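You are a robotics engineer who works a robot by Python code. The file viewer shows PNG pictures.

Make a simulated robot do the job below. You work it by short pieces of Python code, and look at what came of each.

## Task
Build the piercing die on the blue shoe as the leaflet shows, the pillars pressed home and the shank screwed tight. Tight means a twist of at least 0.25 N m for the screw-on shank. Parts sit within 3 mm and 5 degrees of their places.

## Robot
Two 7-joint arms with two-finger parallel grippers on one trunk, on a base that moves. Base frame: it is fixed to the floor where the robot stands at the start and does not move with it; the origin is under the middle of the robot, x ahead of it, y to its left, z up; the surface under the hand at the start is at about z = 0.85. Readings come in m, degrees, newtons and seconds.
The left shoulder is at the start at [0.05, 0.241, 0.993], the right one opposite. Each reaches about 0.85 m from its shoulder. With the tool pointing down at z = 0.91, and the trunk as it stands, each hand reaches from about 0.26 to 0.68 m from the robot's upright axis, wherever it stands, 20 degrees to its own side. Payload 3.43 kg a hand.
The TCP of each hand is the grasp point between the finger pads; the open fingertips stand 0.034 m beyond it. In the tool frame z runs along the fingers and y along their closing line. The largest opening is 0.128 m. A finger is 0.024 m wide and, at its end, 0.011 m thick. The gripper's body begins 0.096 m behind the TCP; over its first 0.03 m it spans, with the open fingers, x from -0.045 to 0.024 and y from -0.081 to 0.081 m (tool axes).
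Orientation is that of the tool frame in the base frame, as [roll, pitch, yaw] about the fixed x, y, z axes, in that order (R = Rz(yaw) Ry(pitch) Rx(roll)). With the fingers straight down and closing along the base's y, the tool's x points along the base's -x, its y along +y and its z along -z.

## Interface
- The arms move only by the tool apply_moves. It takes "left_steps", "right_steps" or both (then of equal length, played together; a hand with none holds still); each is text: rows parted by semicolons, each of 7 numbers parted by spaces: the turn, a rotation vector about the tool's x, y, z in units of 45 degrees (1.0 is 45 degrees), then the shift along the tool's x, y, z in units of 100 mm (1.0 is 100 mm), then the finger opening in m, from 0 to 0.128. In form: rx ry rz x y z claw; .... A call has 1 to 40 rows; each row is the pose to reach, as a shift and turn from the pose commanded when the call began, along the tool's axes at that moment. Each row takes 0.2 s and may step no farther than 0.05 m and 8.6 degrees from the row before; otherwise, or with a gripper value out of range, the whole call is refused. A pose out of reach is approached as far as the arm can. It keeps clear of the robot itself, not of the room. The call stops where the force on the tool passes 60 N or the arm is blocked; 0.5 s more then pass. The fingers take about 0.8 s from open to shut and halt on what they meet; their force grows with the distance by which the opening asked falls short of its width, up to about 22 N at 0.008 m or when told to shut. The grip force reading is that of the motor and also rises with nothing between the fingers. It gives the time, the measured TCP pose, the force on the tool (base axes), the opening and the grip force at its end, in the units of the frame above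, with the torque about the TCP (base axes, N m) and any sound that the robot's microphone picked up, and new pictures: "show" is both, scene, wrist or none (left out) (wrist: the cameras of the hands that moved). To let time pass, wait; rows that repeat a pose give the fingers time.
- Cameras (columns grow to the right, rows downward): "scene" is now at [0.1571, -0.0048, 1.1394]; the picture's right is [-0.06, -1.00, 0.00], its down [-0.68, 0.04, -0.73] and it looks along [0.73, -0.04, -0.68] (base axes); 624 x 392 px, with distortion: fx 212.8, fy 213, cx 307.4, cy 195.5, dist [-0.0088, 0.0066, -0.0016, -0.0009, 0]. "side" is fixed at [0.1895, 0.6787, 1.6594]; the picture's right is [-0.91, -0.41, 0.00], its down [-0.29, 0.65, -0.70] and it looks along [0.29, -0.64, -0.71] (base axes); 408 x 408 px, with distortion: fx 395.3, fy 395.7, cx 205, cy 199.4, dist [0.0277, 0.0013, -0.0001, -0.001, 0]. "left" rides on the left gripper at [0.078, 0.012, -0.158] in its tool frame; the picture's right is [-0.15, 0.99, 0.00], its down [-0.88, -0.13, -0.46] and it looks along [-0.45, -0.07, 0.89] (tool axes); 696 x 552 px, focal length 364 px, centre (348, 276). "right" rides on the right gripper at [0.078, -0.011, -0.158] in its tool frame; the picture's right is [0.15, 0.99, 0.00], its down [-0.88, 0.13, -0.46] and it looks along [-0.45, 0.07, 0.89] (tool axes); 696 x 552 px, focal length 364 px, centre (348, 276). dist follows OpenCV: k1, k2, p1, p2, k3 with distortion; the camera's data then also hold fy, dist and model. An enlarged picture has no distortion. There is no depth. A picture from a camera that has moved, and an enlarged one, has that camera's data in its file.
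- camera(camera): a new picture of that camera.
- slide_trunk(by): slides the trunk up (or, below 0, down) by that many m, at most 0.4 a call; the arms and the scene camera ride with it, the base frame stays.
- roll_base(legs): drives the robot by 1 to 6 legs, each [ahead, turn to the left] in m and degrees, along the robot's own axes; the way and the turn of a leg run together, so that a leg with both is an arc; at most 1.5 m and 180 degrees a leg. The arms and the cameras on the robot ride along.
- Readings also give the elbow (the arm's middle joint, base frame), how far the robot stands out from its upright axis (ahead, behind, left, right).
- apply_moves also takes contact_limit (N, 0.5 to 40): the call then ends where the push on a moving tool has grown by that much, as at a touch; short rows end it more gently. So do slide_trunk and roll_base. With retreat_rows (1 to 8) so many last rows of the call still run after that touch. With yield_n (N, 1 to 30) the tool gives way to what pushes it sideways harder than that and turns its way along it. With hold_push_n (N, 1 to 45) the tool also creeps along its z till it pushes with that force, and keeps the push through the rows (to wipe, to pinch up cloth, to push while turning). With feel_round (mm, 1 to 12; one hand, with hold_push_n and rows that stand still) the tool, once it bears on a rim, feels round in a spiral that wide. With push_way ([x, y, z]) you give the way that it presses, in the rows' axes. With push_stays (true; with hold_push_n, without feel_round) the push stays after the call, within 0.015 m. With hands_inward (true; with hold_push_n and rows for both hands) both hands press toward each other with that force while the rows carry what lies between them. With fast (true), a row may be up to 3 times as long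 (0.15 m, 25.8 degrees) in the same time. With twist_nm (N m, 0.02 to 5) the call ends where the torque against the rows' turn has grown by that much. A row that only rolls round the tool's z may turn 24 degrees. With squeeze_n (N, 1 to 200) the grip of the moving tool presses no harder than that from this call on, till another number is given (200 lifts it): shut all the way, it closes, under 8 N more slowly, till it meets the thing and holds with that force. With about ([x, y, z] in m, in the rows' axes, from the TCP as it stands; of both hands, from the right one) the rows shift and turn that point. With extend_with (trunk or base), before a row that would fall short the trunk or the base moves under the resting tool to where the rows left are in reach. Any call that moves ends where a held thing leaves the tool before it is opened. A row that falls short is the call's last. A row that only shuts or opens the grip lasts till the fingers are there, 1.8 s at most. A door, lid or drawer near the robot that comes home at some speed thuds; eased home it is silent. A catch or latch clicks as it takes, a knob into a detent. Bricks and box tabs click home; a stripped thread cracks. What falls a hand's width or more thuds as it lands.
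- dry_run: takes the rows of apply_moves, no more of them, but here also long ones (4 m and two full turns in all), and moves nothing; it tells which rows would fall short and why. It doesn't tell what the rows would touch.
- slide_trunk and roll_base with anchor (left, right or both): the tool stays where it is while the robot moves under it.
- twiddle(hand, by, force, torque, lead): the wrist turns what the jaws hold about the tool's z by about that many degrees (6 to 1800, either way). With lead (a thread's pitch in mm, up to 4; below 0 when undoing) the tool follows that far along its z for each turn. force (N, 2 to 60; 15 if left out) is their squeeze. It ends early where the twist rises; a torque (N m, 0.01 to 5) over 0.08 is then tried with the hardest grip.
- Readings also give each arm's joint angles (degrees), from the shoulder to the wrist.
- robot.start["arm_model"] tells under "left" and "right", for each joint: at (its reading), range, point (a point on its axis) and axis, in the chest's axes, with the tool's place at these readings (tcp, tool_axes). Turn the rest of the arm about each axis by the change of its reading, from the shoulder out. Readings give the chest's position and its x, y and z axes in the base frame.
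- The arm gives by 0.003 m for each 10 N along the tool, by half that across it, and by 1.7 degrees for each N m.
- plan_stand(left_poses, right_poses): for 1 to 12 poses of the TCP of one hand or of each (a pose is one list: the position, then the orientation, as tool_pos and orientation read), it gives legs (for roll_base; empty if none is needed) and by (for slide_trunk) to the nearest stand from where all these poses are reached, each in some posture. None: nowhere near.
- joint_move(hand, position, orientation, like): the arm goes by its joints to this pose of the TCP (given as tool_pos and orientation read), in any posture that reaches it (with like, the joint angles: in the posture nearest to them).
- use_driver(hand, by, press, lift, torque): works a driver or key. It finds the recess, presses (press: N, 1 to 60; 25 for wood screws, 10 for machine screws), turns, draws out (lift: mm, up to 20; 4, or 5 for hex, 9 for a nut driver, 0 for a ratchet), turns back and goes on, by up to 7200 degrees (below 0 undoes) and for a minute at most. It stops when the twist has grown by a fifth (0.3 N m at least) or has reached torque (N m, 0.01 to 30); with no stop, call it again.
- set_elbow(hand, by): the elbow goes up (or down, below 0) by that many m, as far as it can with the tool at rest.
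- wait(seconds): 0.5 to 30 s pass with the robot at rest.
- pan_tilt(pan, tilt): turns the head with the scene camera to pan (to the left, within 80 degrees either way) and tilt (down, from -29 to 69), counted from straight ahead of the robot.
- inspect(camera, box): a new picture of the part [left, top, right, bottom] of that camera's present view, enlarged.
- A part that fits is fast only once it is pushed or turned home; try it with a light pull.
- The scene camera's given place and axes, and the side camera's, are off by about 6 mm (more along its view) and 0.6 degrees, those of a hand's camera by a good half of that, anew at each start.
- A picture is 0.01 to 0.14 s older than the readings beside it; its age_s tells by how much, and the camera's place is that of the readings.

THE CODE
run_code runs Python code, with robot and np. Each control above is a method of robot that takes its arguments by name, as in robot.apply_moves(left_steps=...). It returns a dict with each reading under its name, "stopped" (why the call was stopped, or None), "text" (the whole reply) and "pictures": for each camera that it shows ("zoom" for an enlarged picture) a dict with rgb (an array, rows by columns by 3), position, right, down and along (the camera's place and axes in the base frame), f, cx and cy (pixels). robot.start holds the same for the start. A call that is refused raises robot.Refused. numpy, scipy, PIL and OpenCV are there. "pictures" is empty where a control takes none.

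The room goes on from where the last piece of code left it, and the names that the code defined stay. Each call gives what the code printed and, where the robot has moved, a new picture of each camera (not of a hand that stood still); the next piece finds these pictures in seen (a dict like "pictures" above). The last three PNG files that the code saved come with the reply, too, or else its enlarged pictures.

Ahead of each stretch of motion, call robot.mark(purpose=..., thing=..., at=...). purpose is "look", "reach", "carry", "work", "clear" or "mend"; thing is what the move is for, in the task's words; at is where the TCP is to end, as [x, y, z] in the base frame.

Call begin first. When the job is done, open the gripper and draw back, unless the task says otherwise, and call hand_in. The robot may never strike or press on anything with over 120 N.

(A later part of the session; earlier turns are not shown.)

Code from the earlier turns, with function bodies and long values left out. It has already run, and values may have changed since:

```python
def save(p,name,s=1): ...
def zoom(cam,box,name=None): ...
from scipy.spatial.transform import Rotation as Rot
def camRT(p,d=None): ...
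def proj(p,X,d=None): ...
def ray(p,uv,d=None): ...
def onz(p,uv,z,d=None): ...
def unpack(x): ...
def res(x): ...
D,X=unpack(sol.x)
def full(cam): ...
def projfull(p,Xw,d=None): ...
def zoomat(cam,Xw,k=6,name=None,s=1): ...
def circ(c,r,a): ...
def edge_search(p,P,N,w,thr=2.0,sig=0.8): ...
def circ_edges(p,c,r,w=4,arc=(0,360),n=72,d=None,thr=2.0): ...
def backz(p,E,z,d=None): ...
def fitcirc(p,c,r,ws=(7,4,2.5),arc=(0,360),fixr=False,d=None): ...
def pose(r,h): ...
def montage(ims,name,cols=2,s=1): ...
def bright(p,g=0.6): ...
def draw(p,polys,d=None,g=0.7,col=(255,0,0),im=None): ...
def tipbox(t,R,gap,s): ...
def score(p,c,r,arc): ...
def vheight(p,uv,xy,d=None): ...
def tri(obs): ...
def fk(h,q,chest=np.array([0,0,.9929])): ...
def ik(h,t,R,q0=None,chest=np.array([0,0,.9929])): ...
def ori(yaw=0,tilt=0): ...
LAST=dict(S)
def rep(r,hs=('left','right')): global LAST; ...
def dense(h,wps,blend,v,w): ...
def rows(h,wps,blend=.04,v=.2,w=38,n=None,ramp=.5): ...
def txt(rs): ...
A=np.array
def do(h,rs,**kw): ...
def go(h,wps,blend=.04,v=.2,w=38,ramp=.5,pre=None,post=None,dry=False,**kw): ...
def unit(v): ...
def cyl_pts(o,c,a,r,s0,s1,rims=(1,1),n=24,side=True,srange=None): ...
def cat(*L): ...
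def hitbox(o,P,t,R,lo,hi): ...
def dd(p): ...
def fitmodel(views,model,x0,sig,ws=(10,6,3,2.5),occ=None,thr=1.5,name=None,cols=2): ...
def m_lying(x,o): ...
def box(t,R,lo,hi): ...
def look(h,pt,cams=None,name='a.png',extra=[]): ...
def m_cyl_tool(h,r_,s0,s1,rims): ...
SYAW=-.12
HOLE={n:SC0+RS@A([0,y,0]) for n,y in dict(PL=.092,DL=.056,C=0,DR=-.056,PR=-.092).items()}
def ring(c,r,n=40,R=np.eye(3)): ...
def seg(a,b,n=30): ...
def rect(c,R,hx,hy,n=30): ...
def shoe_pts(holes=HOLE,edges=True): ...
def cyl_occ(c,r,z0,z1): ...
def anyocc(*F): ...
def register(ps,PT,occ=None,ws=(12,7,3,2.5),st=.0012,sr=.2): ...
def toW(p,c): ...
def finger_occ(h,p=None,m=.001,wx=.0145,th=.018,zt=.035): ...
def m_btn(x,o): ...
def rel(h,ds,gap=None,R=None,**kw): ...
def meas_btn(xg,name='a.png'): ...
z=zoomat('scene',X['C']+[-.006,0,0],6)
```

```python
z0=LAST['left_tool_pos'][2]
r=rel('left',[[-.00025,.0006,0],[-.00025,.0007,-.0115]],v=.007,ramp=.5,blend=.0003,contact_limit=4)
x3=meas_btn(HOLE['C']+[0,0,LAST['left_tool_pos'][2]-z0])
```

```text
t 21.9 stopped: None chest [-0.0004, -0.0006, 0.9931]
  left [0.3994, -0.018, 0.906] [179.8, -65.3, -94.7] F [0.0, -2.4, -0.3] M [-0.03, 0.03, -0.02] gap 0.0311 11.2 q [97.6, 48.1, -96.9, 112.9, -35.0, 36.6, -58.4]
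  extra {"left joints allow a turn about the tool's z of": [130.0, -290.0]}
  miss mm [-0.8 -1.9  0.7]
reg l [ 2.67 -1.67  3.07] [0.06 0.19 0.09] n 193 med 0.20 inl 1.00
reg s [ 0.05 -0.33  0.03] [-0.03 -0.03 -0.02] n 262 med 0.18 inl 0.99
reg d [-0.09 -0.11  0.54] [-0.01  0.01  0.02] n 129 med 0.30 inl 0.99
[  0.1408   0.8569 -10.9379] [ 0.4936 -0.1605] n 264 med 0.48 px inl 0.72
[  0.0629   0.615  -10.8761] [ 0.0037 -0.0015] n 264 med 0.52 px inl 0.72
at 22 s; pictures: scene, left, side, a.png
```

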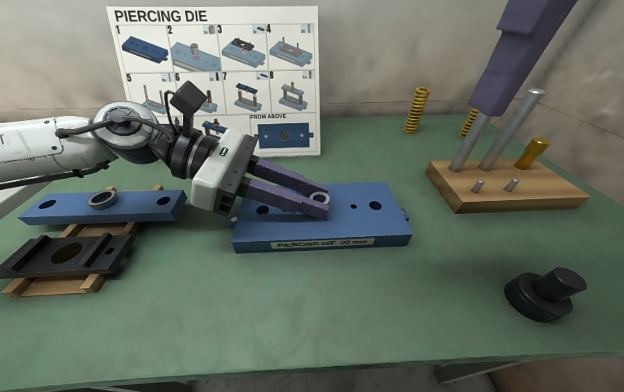

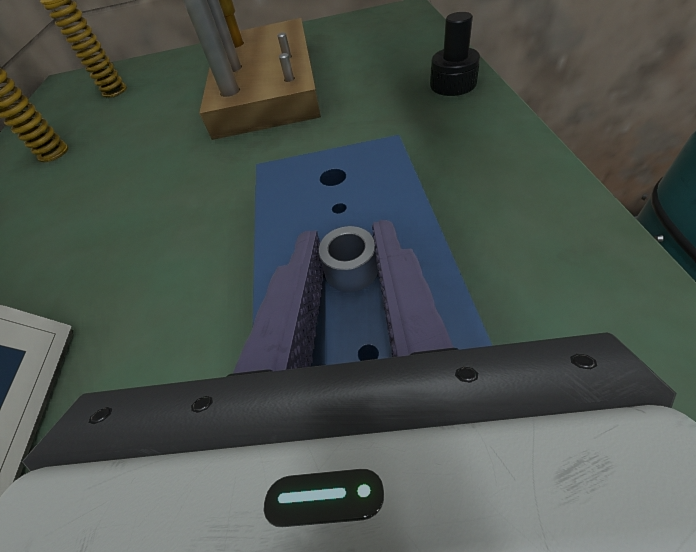

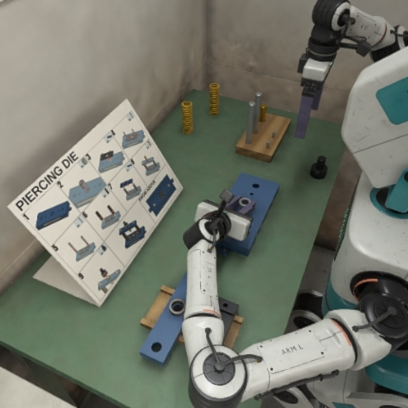

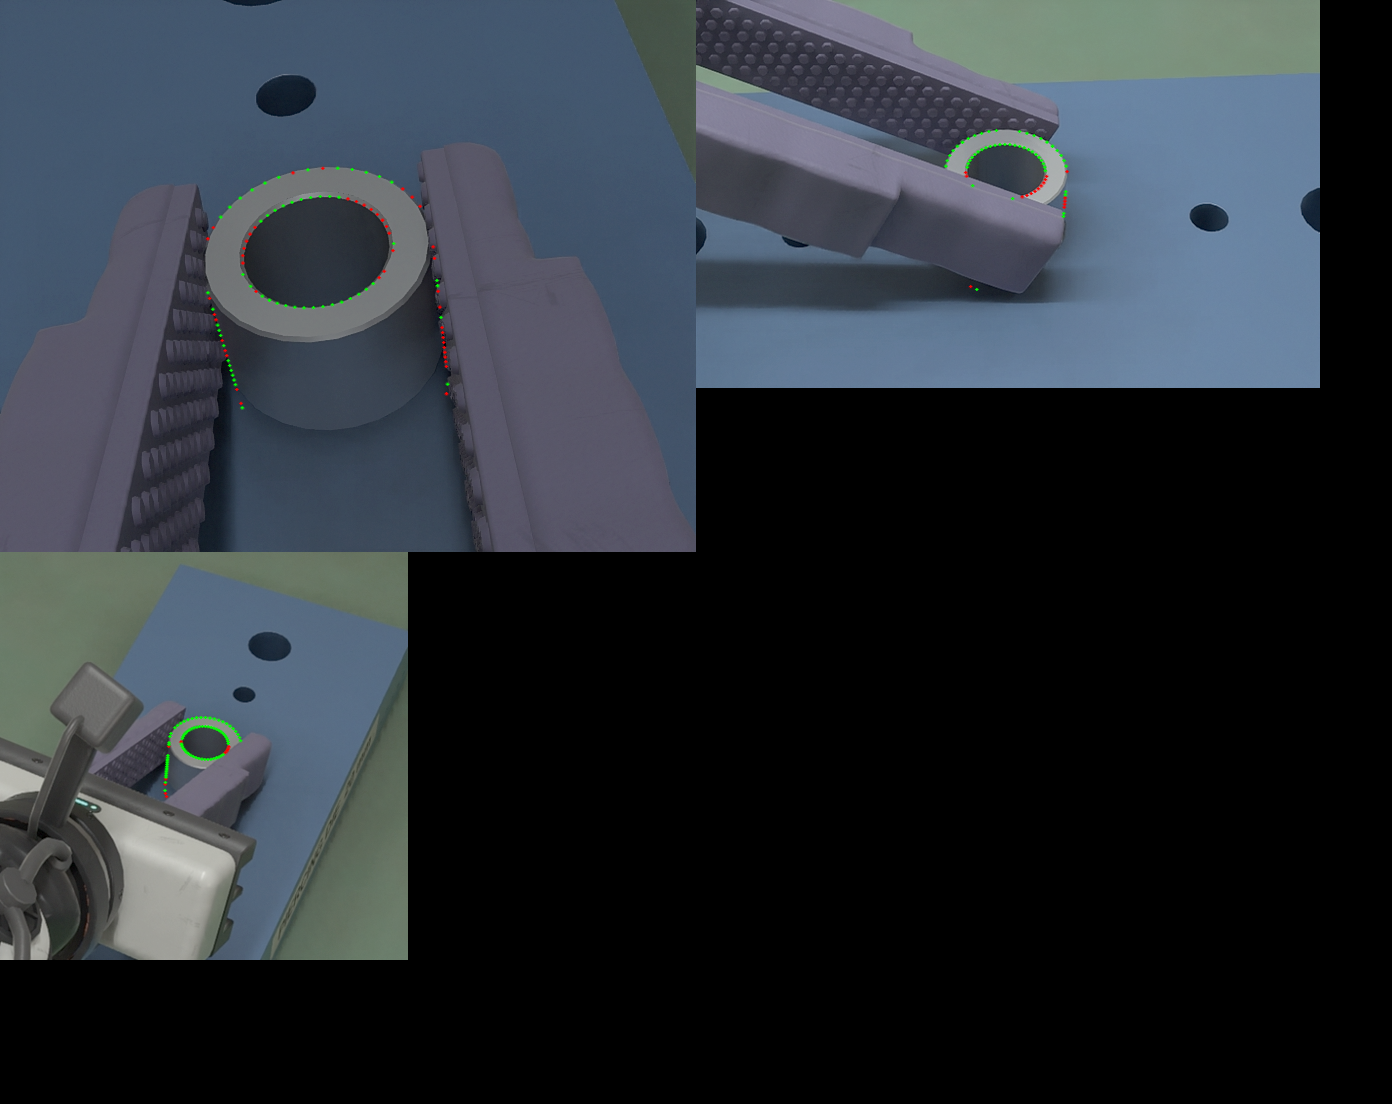

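```python
robot.mark(purpose='clear',thing='die button',at=LAST['left_tool_pos'])
r=do('left',[np.r_[np.zeros(6),.046]])
x3=meas_btn(HOLE['C']+[0,0,-.02])
```

```text
t 22.7 stopped: None chest [-0.0004, -0.0004, 0.9931]
  left [0.3993, -0.0162, 0.9065] [179.8, -65.3, -94.7] F [0.9, -0.1, 0.1] M [-0.01, -0.02, 0.0] gap 0.0456 0.2 q [97.5, 48.2, -96.8, 112.9, -35.0, 36.6, -58.4]
  extra {'left_mean force': [0.25, -1.34, -0.09], 'right_mean force': [0.31, 0.03, 0.16], "left joints allow a turn about the tool's z of": [130.0, -290.0]}
  miss mm [-0.1  1.8  0.5]
reg l [ 3.3  -1.48  2.64] [ 0.04  0.25 -0.01] n 177 med 0.23 inl 1.00
reg s [ 0.1  -0.34  0.15] [-0.02 -0.03 -0.01] n 236 med 0.19 inl 0.99
reg d [-0.12 -0.08  0.51] [-0.01  0.01  0.02] n 128 med 0.28 inl 0.99
[  0.0961   0.379  -20.1153] [ 1.1548 -0.0664] n 248 med 0.49 px inl 0.76
[ -0.0036  -0.0874 -20.0765] [ 0.0024 -0.0011] n 251 med 0.56 px inl 0.74
at 23 s; pictures: scene, left, side, a.png
```

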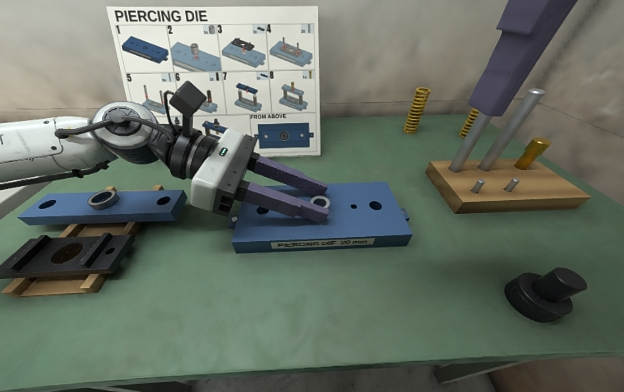

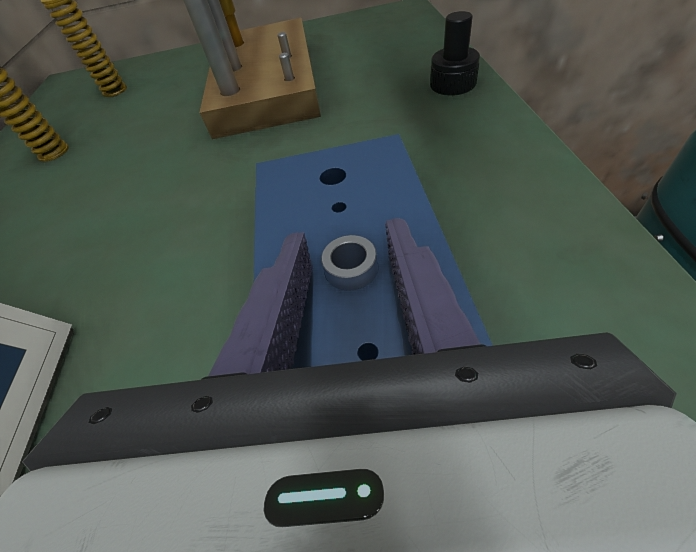

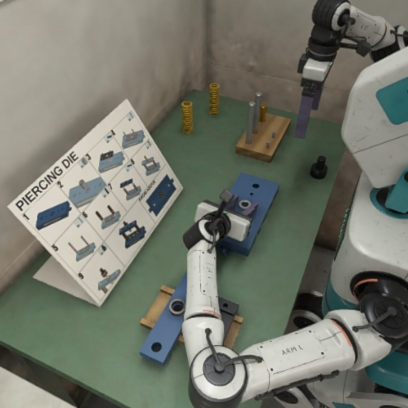

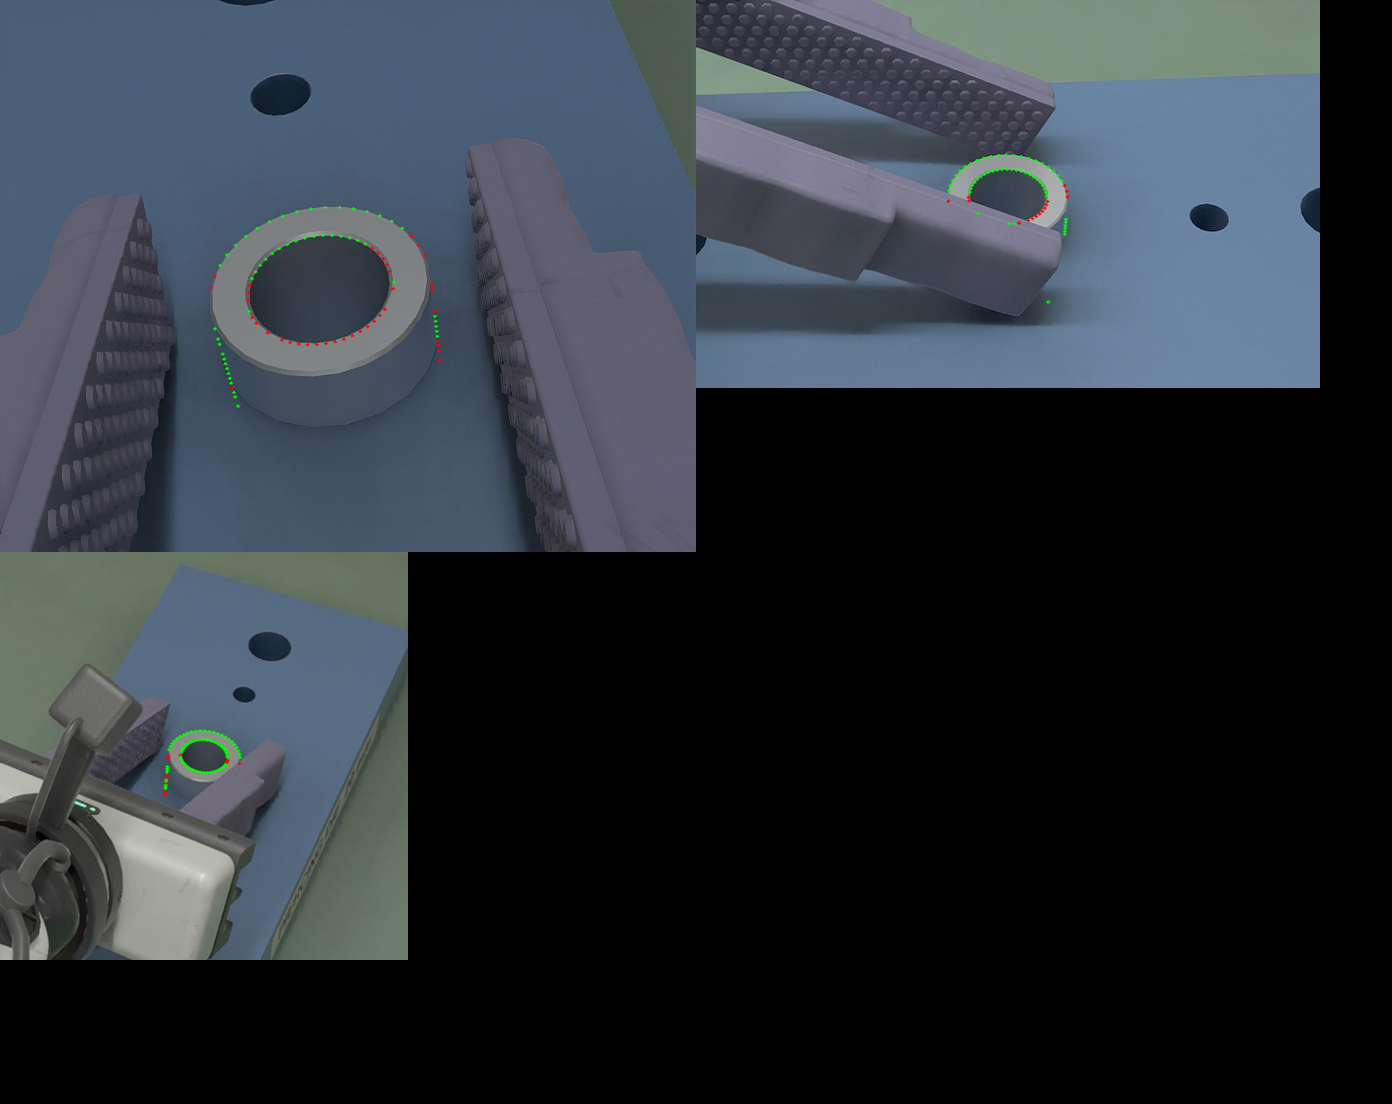

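```python
t,R=pose(LAST,'left'); Rg=ori(89.8,0); Gg=A([.3317,.3108,.900])
wps=[(t+[0,.025,.055],ori(86,-57),.05),(Gg+[0,0,.075],Rg,.072),(Gg+[0,0,.035],Rg,.072)]
r=go('left',wps,dry=True)
if 'every row' in r['text']:
    robot.mark(purpose='reach',thing='guide plate',at=Gg.tolist())
    r=go('left',wps)
    def gplate(x,o=None,holes=True):
        Rr=Rot.from_euler('xyz',x[3:6]).as_matrix(); c=A(x[:3])
        return cat(ring(c,.0166,48,Rr),ring(c+Rr@[0,.056,0],.0055,24,Rr),ring(c-Rr@[0,.056,0],.0055,24,Rr),rect(c,Rr,.0268,.0698,40))
    vs=look('left',X['gC'],[('left',2.2),('scene',3),('side',5)])
    xg,info=fitmodel(vs[:1],gplate,[.3307,.3108,.8792,0,0,-.003],[.004]*3+[.002,.002,.01],ws=(16,10,6,3),occ=finger_occ('left'),name='b.png'); print(xg[:3],np.degrees(xg[3:]),info)
```

```text
13 rows: every row is in reach
t 25.7 stopped: None chest [0.0002, 0.0013, 0.9935]
  left [0.3324, 0.3094, 0.935] [-180.0, 0.2, -90.3] F [0.4, 0.6, -0.1] M [-0.01, -0.03, -0.02] gap 0.0717 0.1 q [138.8, 68.9, -109.2, 119.6, -61.9, 104.9, -38.8]
  extra {"left joints allow a turn about the tool's z of": [130.0, -220.0]}
  miss mm [ 0.7 -1.4 -0. ]
[0.3336 0.3092 0.8796] [-0.1007 -0.0123 -0.1557] n 202 med 0.48 px inl 0.79
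at 26 s; pictures: scene, left, side, a.png, b.png
```

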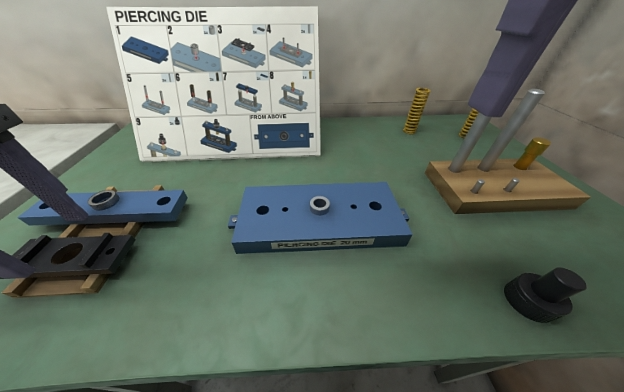

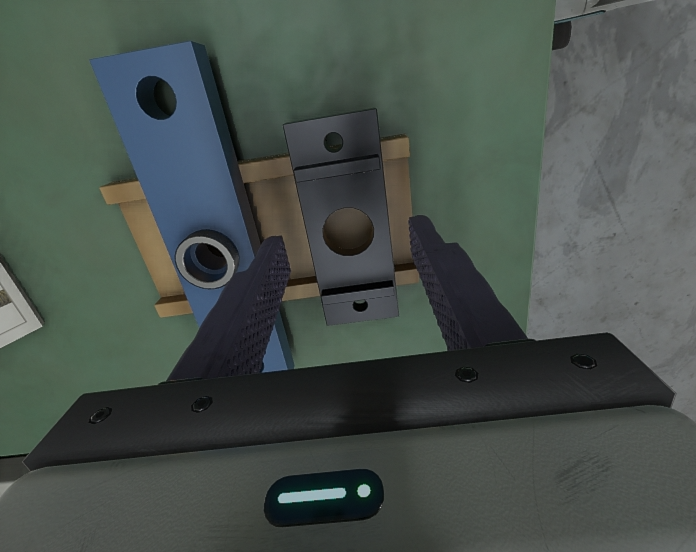

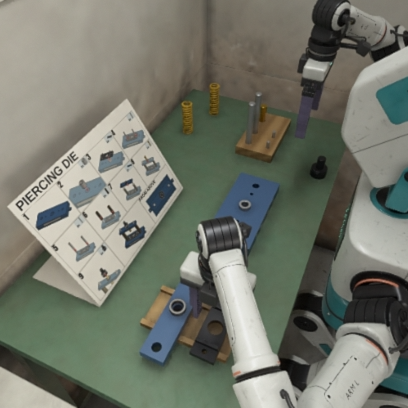

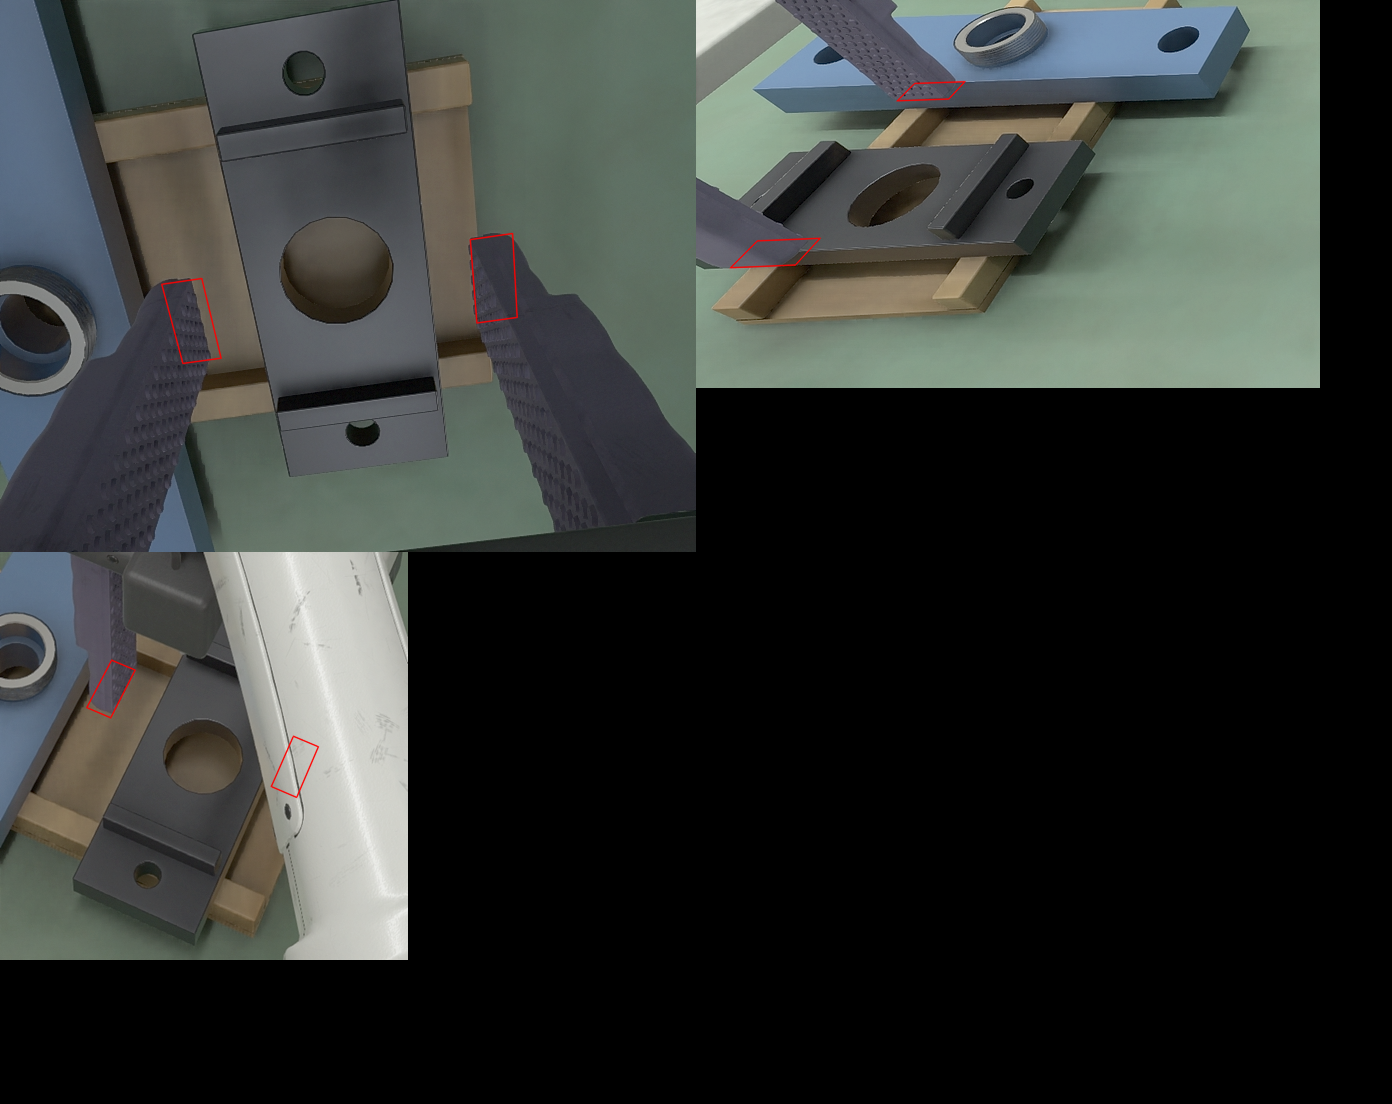

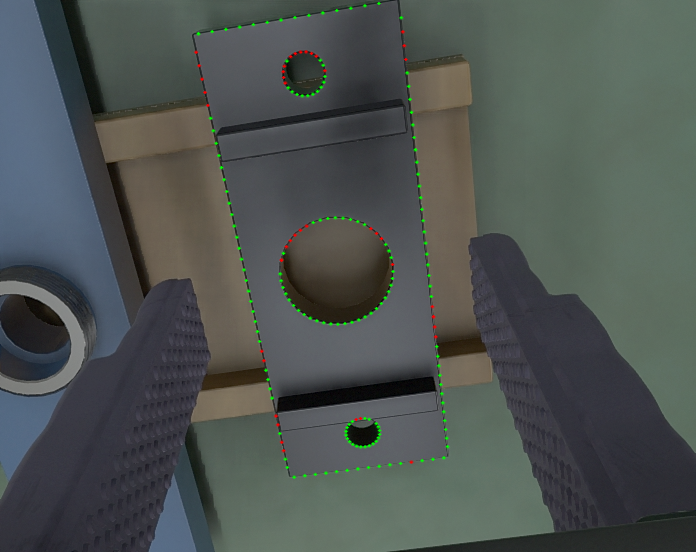

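```python
def orth(M): u,s,vt=np.linalg.svd(M); return u@vt
CT={'l':(orth(A([[-.147,.989,0],[-.8805,-.131,-.4555],[-.4505,-.067,.890]]).T),A([.0775,.0115,-.158])),'r':(orth(A([[.147,.989,0],[-.8805,.131,-.4555],[-.4505,.067,.890]]).T),A([.0775,-.0115,-.158]))}
def toolpose(p):
    R,t=camRT(p); Rt=R@CT[p['cam']][0].T; return t-Rt@CT[p['cam']][1],Rt
tt,Rt=toolpose(vs[0]); print(tt,Rot.from_matrix(Rt).as_euler('xyz',degrees=True),Rt.T@(xg[:3]-tt))
dv=A([xg[0]-.0012-tt[0],xg[1]+.0005-tt[1],xg[2]-.001-.012+.0335-tt[2]]); print(dv)
r=rel('left',dv,gap=.066,v=.06,ramp=.3)
r=do('left',[np.r_[np.zeros(6),.044]],squeeze_n=7)
vs=look('left',X['gC'],[('left',2),('scene',5),('side',6)])
xg,info=fitmodel(vs[:1],gplate,xg,[.004]*3+[.01,.01,.01],ws=(16,10,6,3),occ=finger_occ('left')); tt,Rt=toolpose(vs[0]); hg=Rt.T@(xg[:3]-tt); print(xg[:3],np.degrees(xg[3:]),info,hg)
```

```text
[0.3332 0.3092 0.9351] [179.8859   0.1434 -90.2712] [ 0.0002 -0.0005  0.0555]
[-0.0008  0.0004 -0.035 ]
t 27.2 stopped: None chest [0.0002, 0.0014, 0.9935]
  left [0.3317, 0.3112, 0.9007] [179.9, 0.3, -90.3] F [0.9, -0.7, -0.3] M [-0.03, 0.01, -0.01] gap 0.0659 0.1 q [135.0, 71.4, -110.5, 123.5, -66.2, 101.4, -38.5]
  extra {"left joints allow a turn about the tool's z of": [130.0, -210.0]}
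  miss mm [0.1 1.4 0.7]
t 28.4 stopped: None chest [0.0002, 0.0014, 0.9935]
  left [0.332, 0.3112, 0.9008] [-180.0, 0.3, -90.3] F [0.1, -0.8, 0.5] M [0.01, 0.0, -0.02] gap 0.054 6.5 q [135.0, 71.4, -110.5, 123.4, -66.2, 101.3, -38.4]
  extra {'left_mean force': [0.16, -0.16, 0.09], 'right_mean force': [0.22, 0.12, 0.32], "left joints allow a turn about the tool's z of": [130.0, -210.0]}
  miss mm [0.3 0.  0.1]
[0.3341 0.3095 0.8797] [-0.2792 -0.1315 -0.2593] n 181 med 0.41 px inl 0.71 [ 0.0008 -0.0006  0.0201]
at 28 s; pictures: scene, left, side, a.png
```

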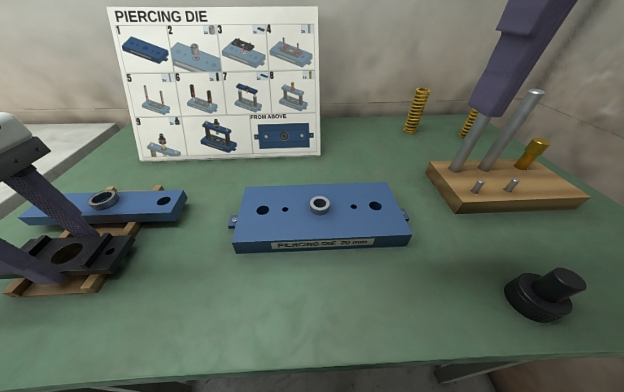

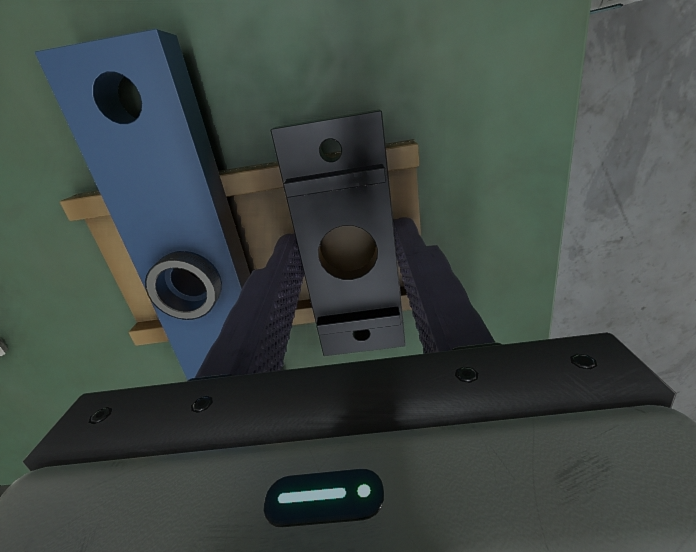

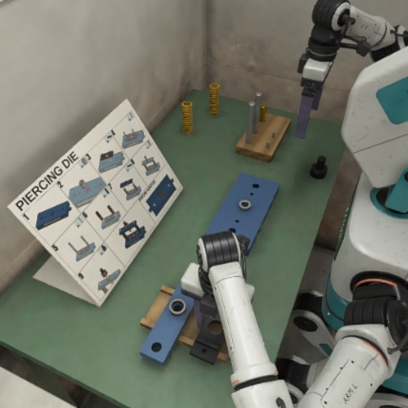

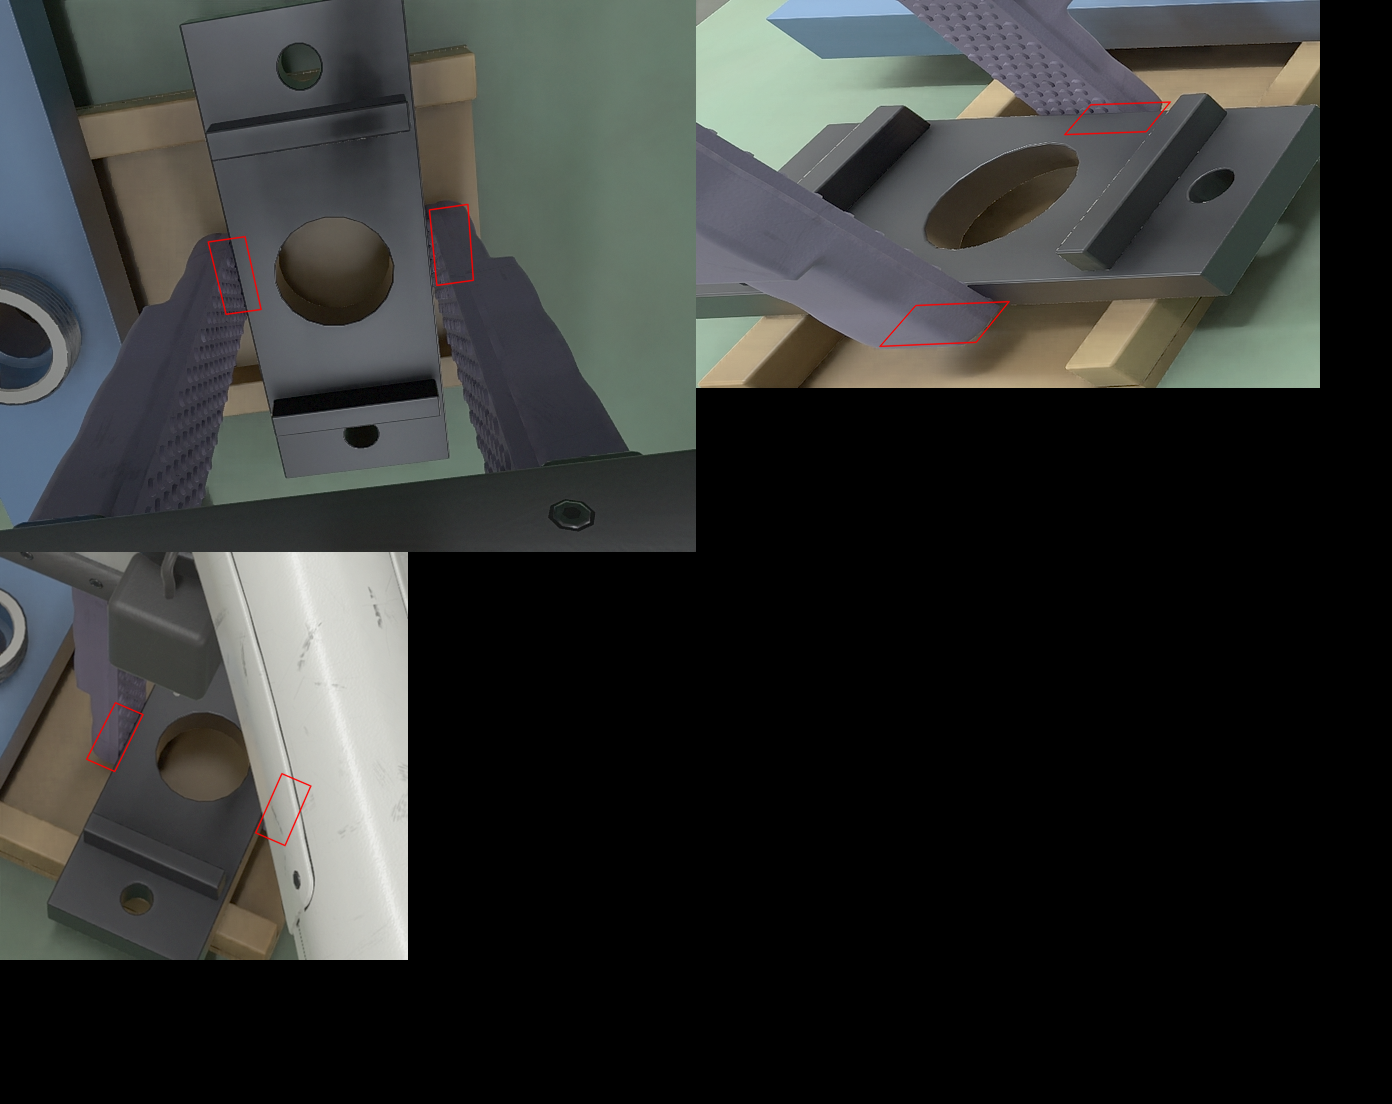

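```python
t,R=pose(LAST,'left'); Rg2=ori(89.9,0); tq=A([.3972,-.0385,.934])
robot.mark(purpose='carry',thing='guide plate',at=[.3972,-.0385,.9145])
r=do('left',[np.r_[np.zeros(6),.044]],squeeze_n=20)
if r['left_finger_gap']>.05:
    r=go('left',[(t+[0,0,.055],R),(tq+[0,0,.022],Rg2),(tq,Rg2)],v=.16,blend=[.035,.03])
    vs=look('left',X['C']+[0,0,.02],[('left',1.8),('scene',3),('side',5),('right',3)])
```

```text
t 28.7 stopped: None chest [0.0002, 0.0014, 0.9935]
  left [0.332, 0.3112, 0.9008] [-180.0, 0.3, -90.3] F [0.0, 0.6, -0.7] M [0.0, 0.02, -0.02] gap 0.0542 21.6 q [135.0, 71.4, -110.5, 123.4, -66.2, 101.3, -38.4]
  extra {'left_mean force': [-0.19, 0.22, 0.22], 'right_mean force': [-0.01, -0.39, -0.28], "left joints allow a turn about the tool's z of": [130.0, -210.0]}
  miss mm [0. 0. 0.]
t 32.3 stopped: None chest [0.0007, 0.0003, 0.9917]
  left [0.397, -0.0386, 0.9341] [-179.9, -0.1, -90.3] F [1.0, 0.2, -7.1] M [-0.06, 0.0, 0.01] gap 0.0538 21.8 q [128.0, 4.4, -103.3, 84.3, -51.5, 85.6, -16.4]
  extra {"left joints allow a turn about the tool's z of": [160.0, -220.0]}
  miss mm [-0.2 -0.1  0.1]
at 32 s; pictures: scene, left, side, a.png
```

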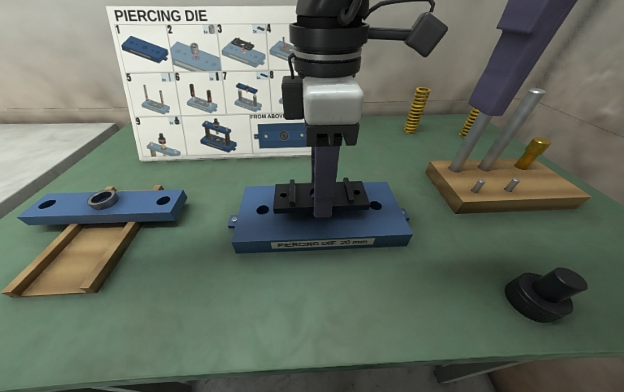

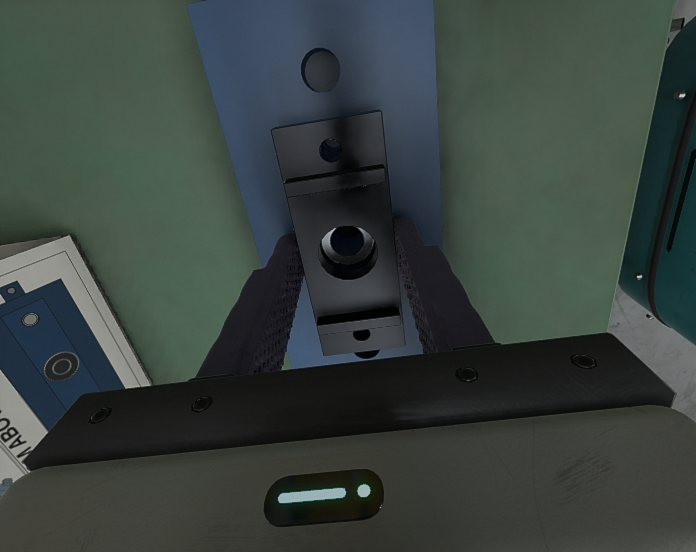

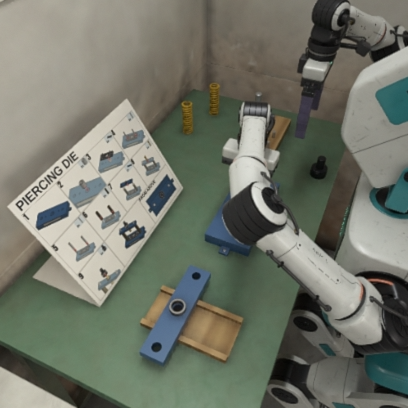

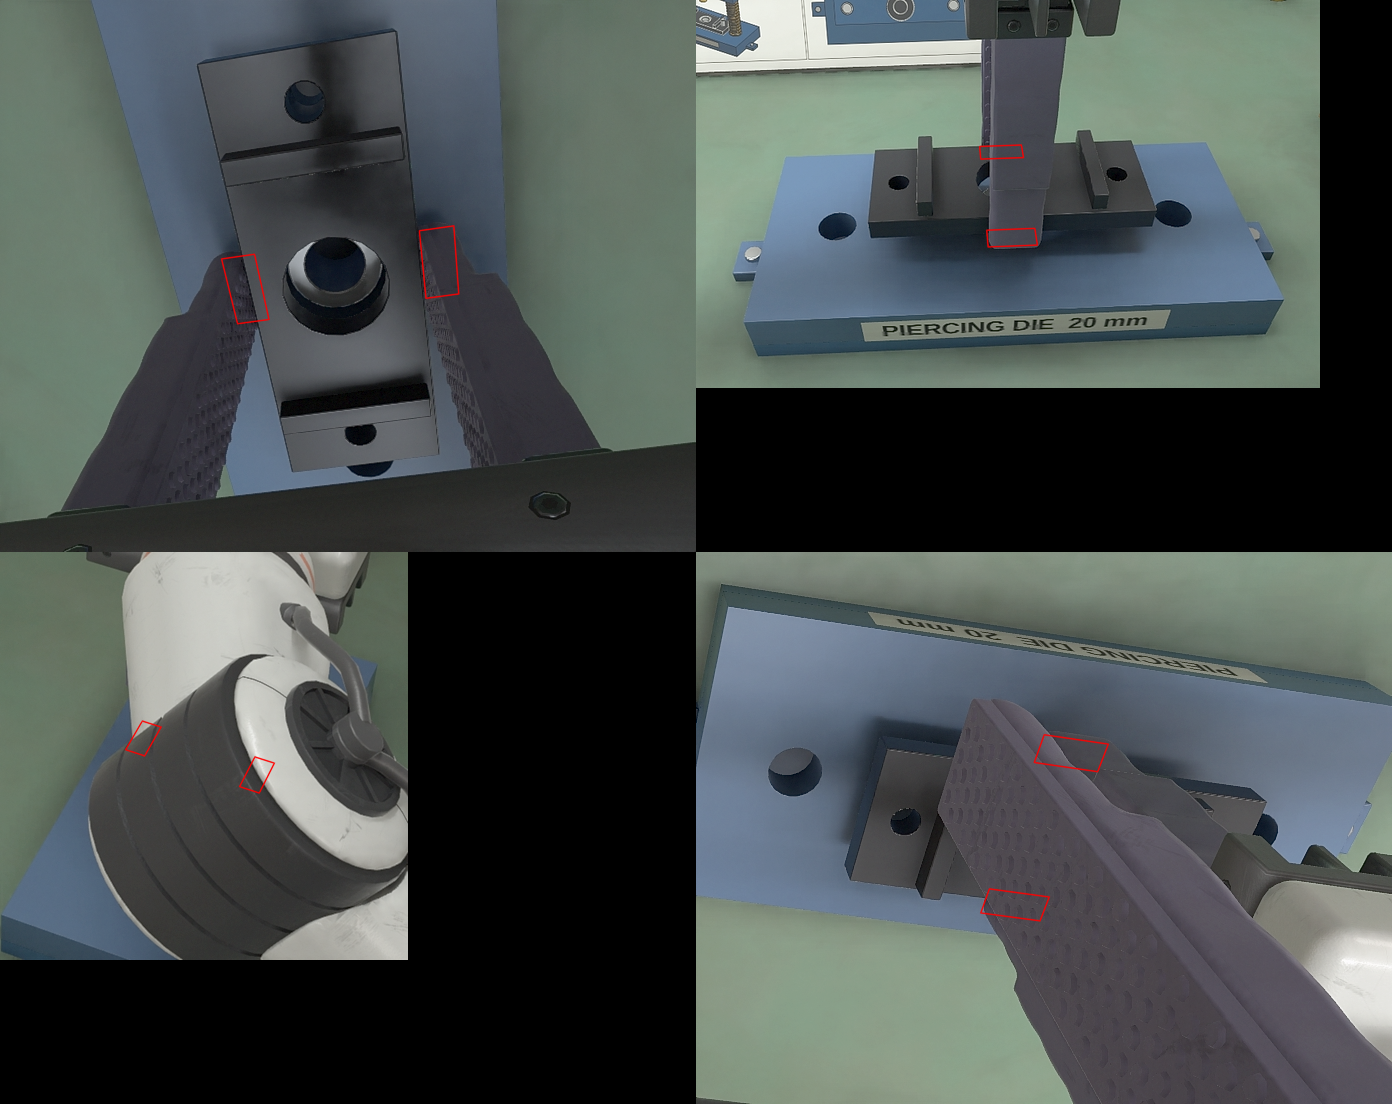

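```python
def box_occ(c,R,lo,hi): return lambda o,P: hitbox(o,P,c,R,lo,hi)
def meas_g(name='a.png'):
    L=[zoomat('left',X['C']+[0,0,.02],1.8),zoomat('left',X['PR']+[0,.005,0],2.4),zoomat('left',X['C']+[0,.03,.02],4)]
    Sx=[zoomat('scene',X['C']+[0,.065,.02],5),zoomat('scene',X['C']+[0,-.065,.02],5)]
    Rx=[zoomat('right',X['C']+[0,-.075,.02],4)]
    tt,Rt=toolpose(L[0]); c0=tt+Rt@hg
    fo=anyocc(finger_occ('left'),finger_occ('right'))
    occ=anyocc(fo,box_occ(c0,np.eye(3),(-.031,-.074,-.013),(.031,.074,.002)))
    PT=shoe_pts(['PL','PR'])
    register(L,PT,occ,ws=(18,10,5,2.5)); register(Sx,PT,occ); register(Rx,PT,occ)
    c1=toW(L[0],c0)
    for V in (L[:1]+L[2:],Sx,L[:1]+L[2:]+Sx+Rx):
        x,info=fitmodel(V,gplate,np.r_[c1,0,0,-.003],[.003]*3+[.01]*3,occ=fo,name=name); print((x[:3]-HOLE['C'])*1000,np.degrees(x[3:])-[0,0,SYAW],info)
    return x
xg=meas_g()
```

```text
reg l [ 3.03 -0.01  1.47] [-0.1   0.27  0.2 ] n 103 med 0.28 inl 0.99
reg s [-0.14 -0.3   0.24] [-0.02 -0.01 -0.03] n 111 med 0.26 inl 0.99
reg r [0.2  0.06 1.  ] [ 0.04  0.01 -0.03] n 83 med 0.13 inl 1.00
[-0.2378 -0.2722 31.9576] [-0.469   0.04   -0.1255] n 284 med 0.37 px inl 0.81
[-0.457   0.0516 31.206 ] [-0.229  -0.0779  0.0281] n 169 med 0.12 px inl 0.96
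[-0.2977  0.079  31.1497] [-0.2393 -0.067  -0.088 ] n 511 med 0.39 px inl 0.82
at 32 s; pictures: a.png
```

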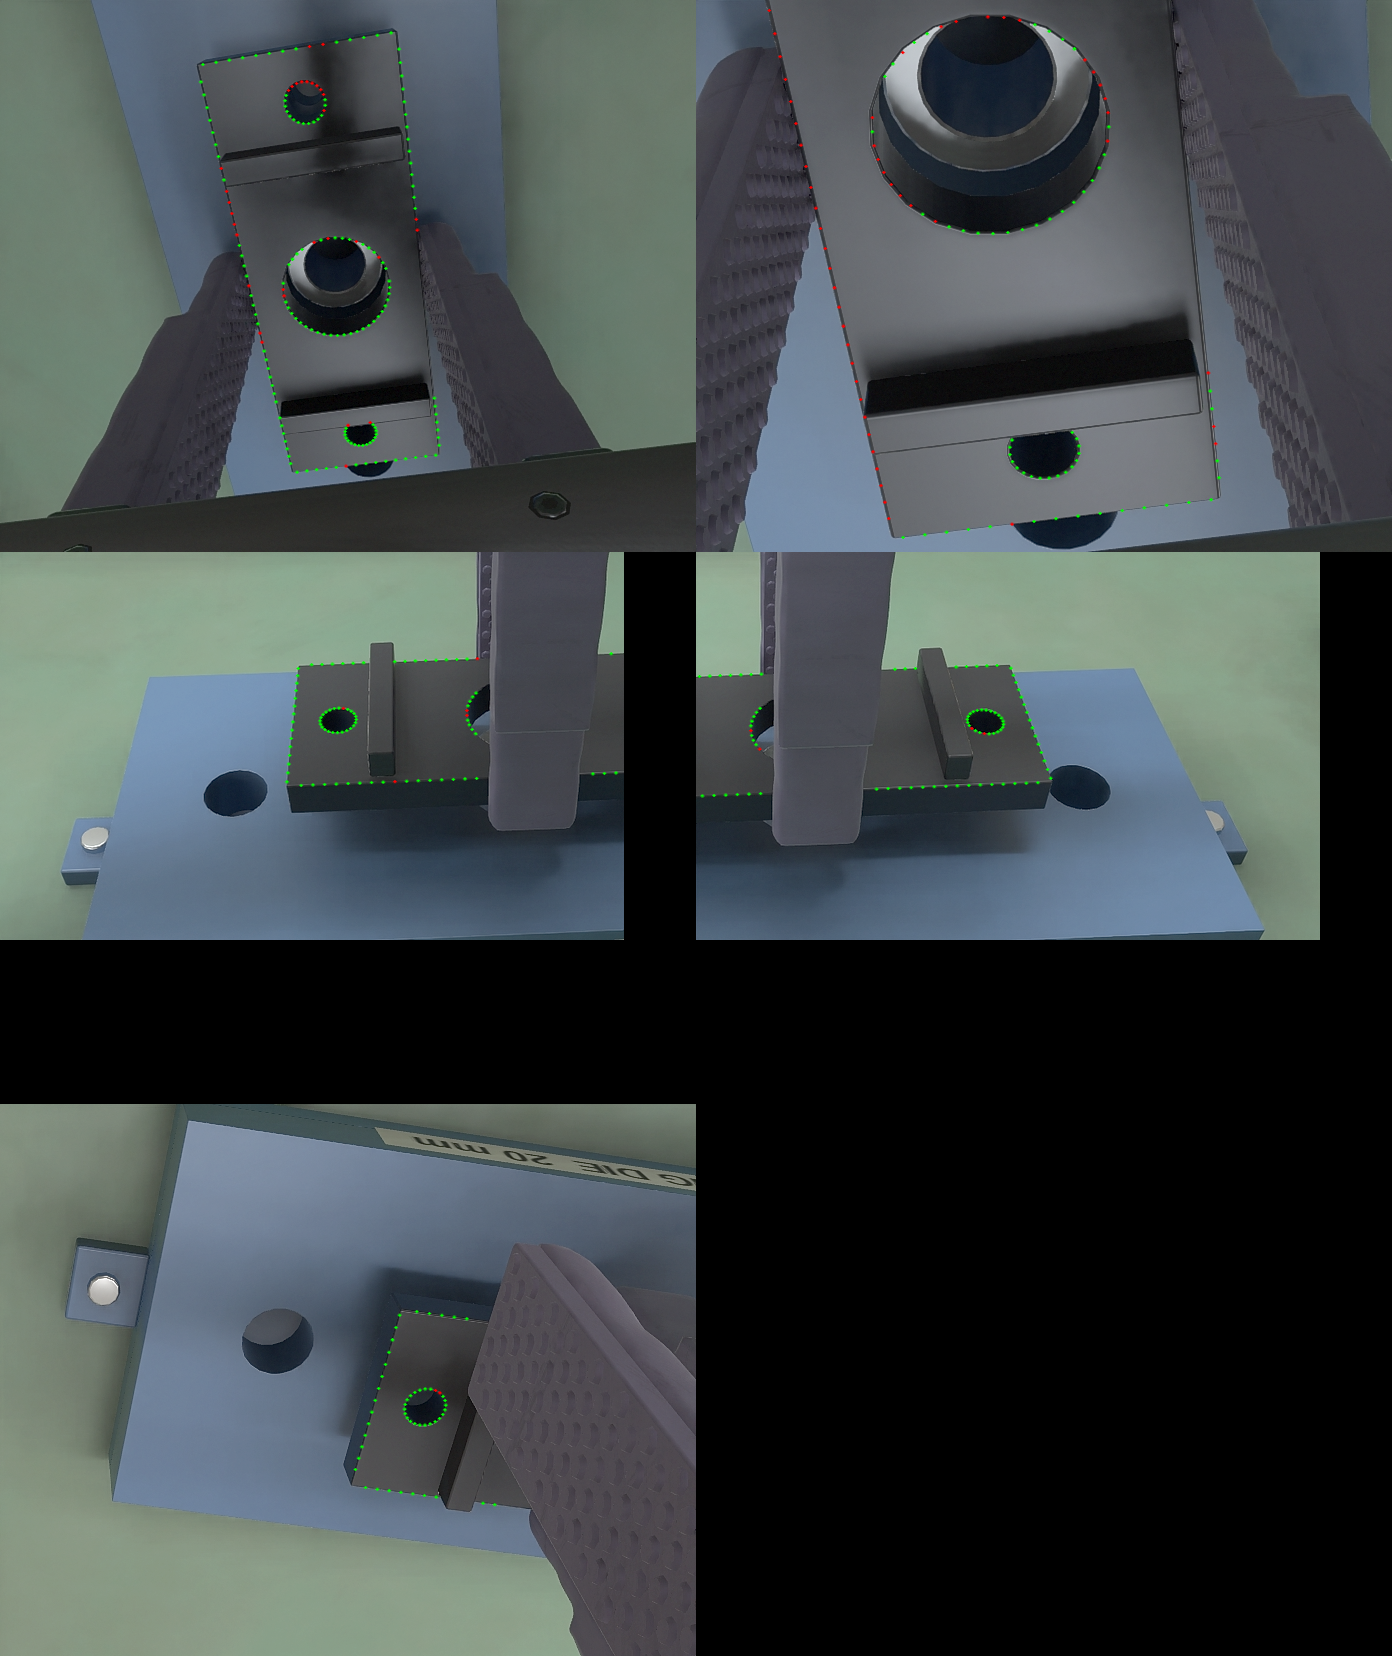

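```python
r=rel('left',[[.0003,0,-.004],[.0003,0,-.022]],v=.01,ramp=.3,blend=.002,contact_limit=5)
xg=meas_g(None)
```

```text
t 35.5 stopped: stopped in row 13 (left hand): the force on the tool changed by as much as was asked; the commanded pose now lies on the row's line, as far along as the tool got chest [0.0006, 0.0002, 0.9917]
  left [0.3973, -0.0382, 0.915] [-179.8, 0.2, -90.2] F [0.5, 0.1, -4.9] M [0.08, 0.03, 0.04] gap 0.0538 21.6 q [126.4, 4.5, -104.3, 86.1, -52.9, 83.6, -15.5]
  extra {"left joints allow a turn about the tool's z of": [160.0, -220.0], 'stopped in row 13 (left hand)': "the force on the tool changed by as much as was asked; the commanded pose now lies on the row's line, as far along as the tool got"}
  miss mm [-0.   0.4  2.9]
reg l [3.85 0.3  1.51] [-0.12  0.22  0.14] n 92 med 0.28 inl 0.98
reg s [-0.18 -0.23  0.22] [-0.02  0.   -0.03] n 138 med 0.18 inl 0.99
reg r [0.19 0.03 1.1 ] [ 0.02  0.01 -0.02] n 84 med 0.15 inl 1.00
[ 0.3751  0.6432 11.1732] [0.4775 0.3546 0.1009] n 216 med 0.33 px inl 0.69
[-0.1195  0.5489 12.0008] [ 0.0091 -0.0297  0.0063] n 155 med 0.13 px inl 0.94
[ 0.1067  0.6023 11.8325] [-0.0775 -0.0547 -0.0891] n 460 med 0.33 px inl 0.81
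at 36 s; pictures: scene, left, side, 285_zoom.png, 287_zoom.png, 289_zoom.png
```

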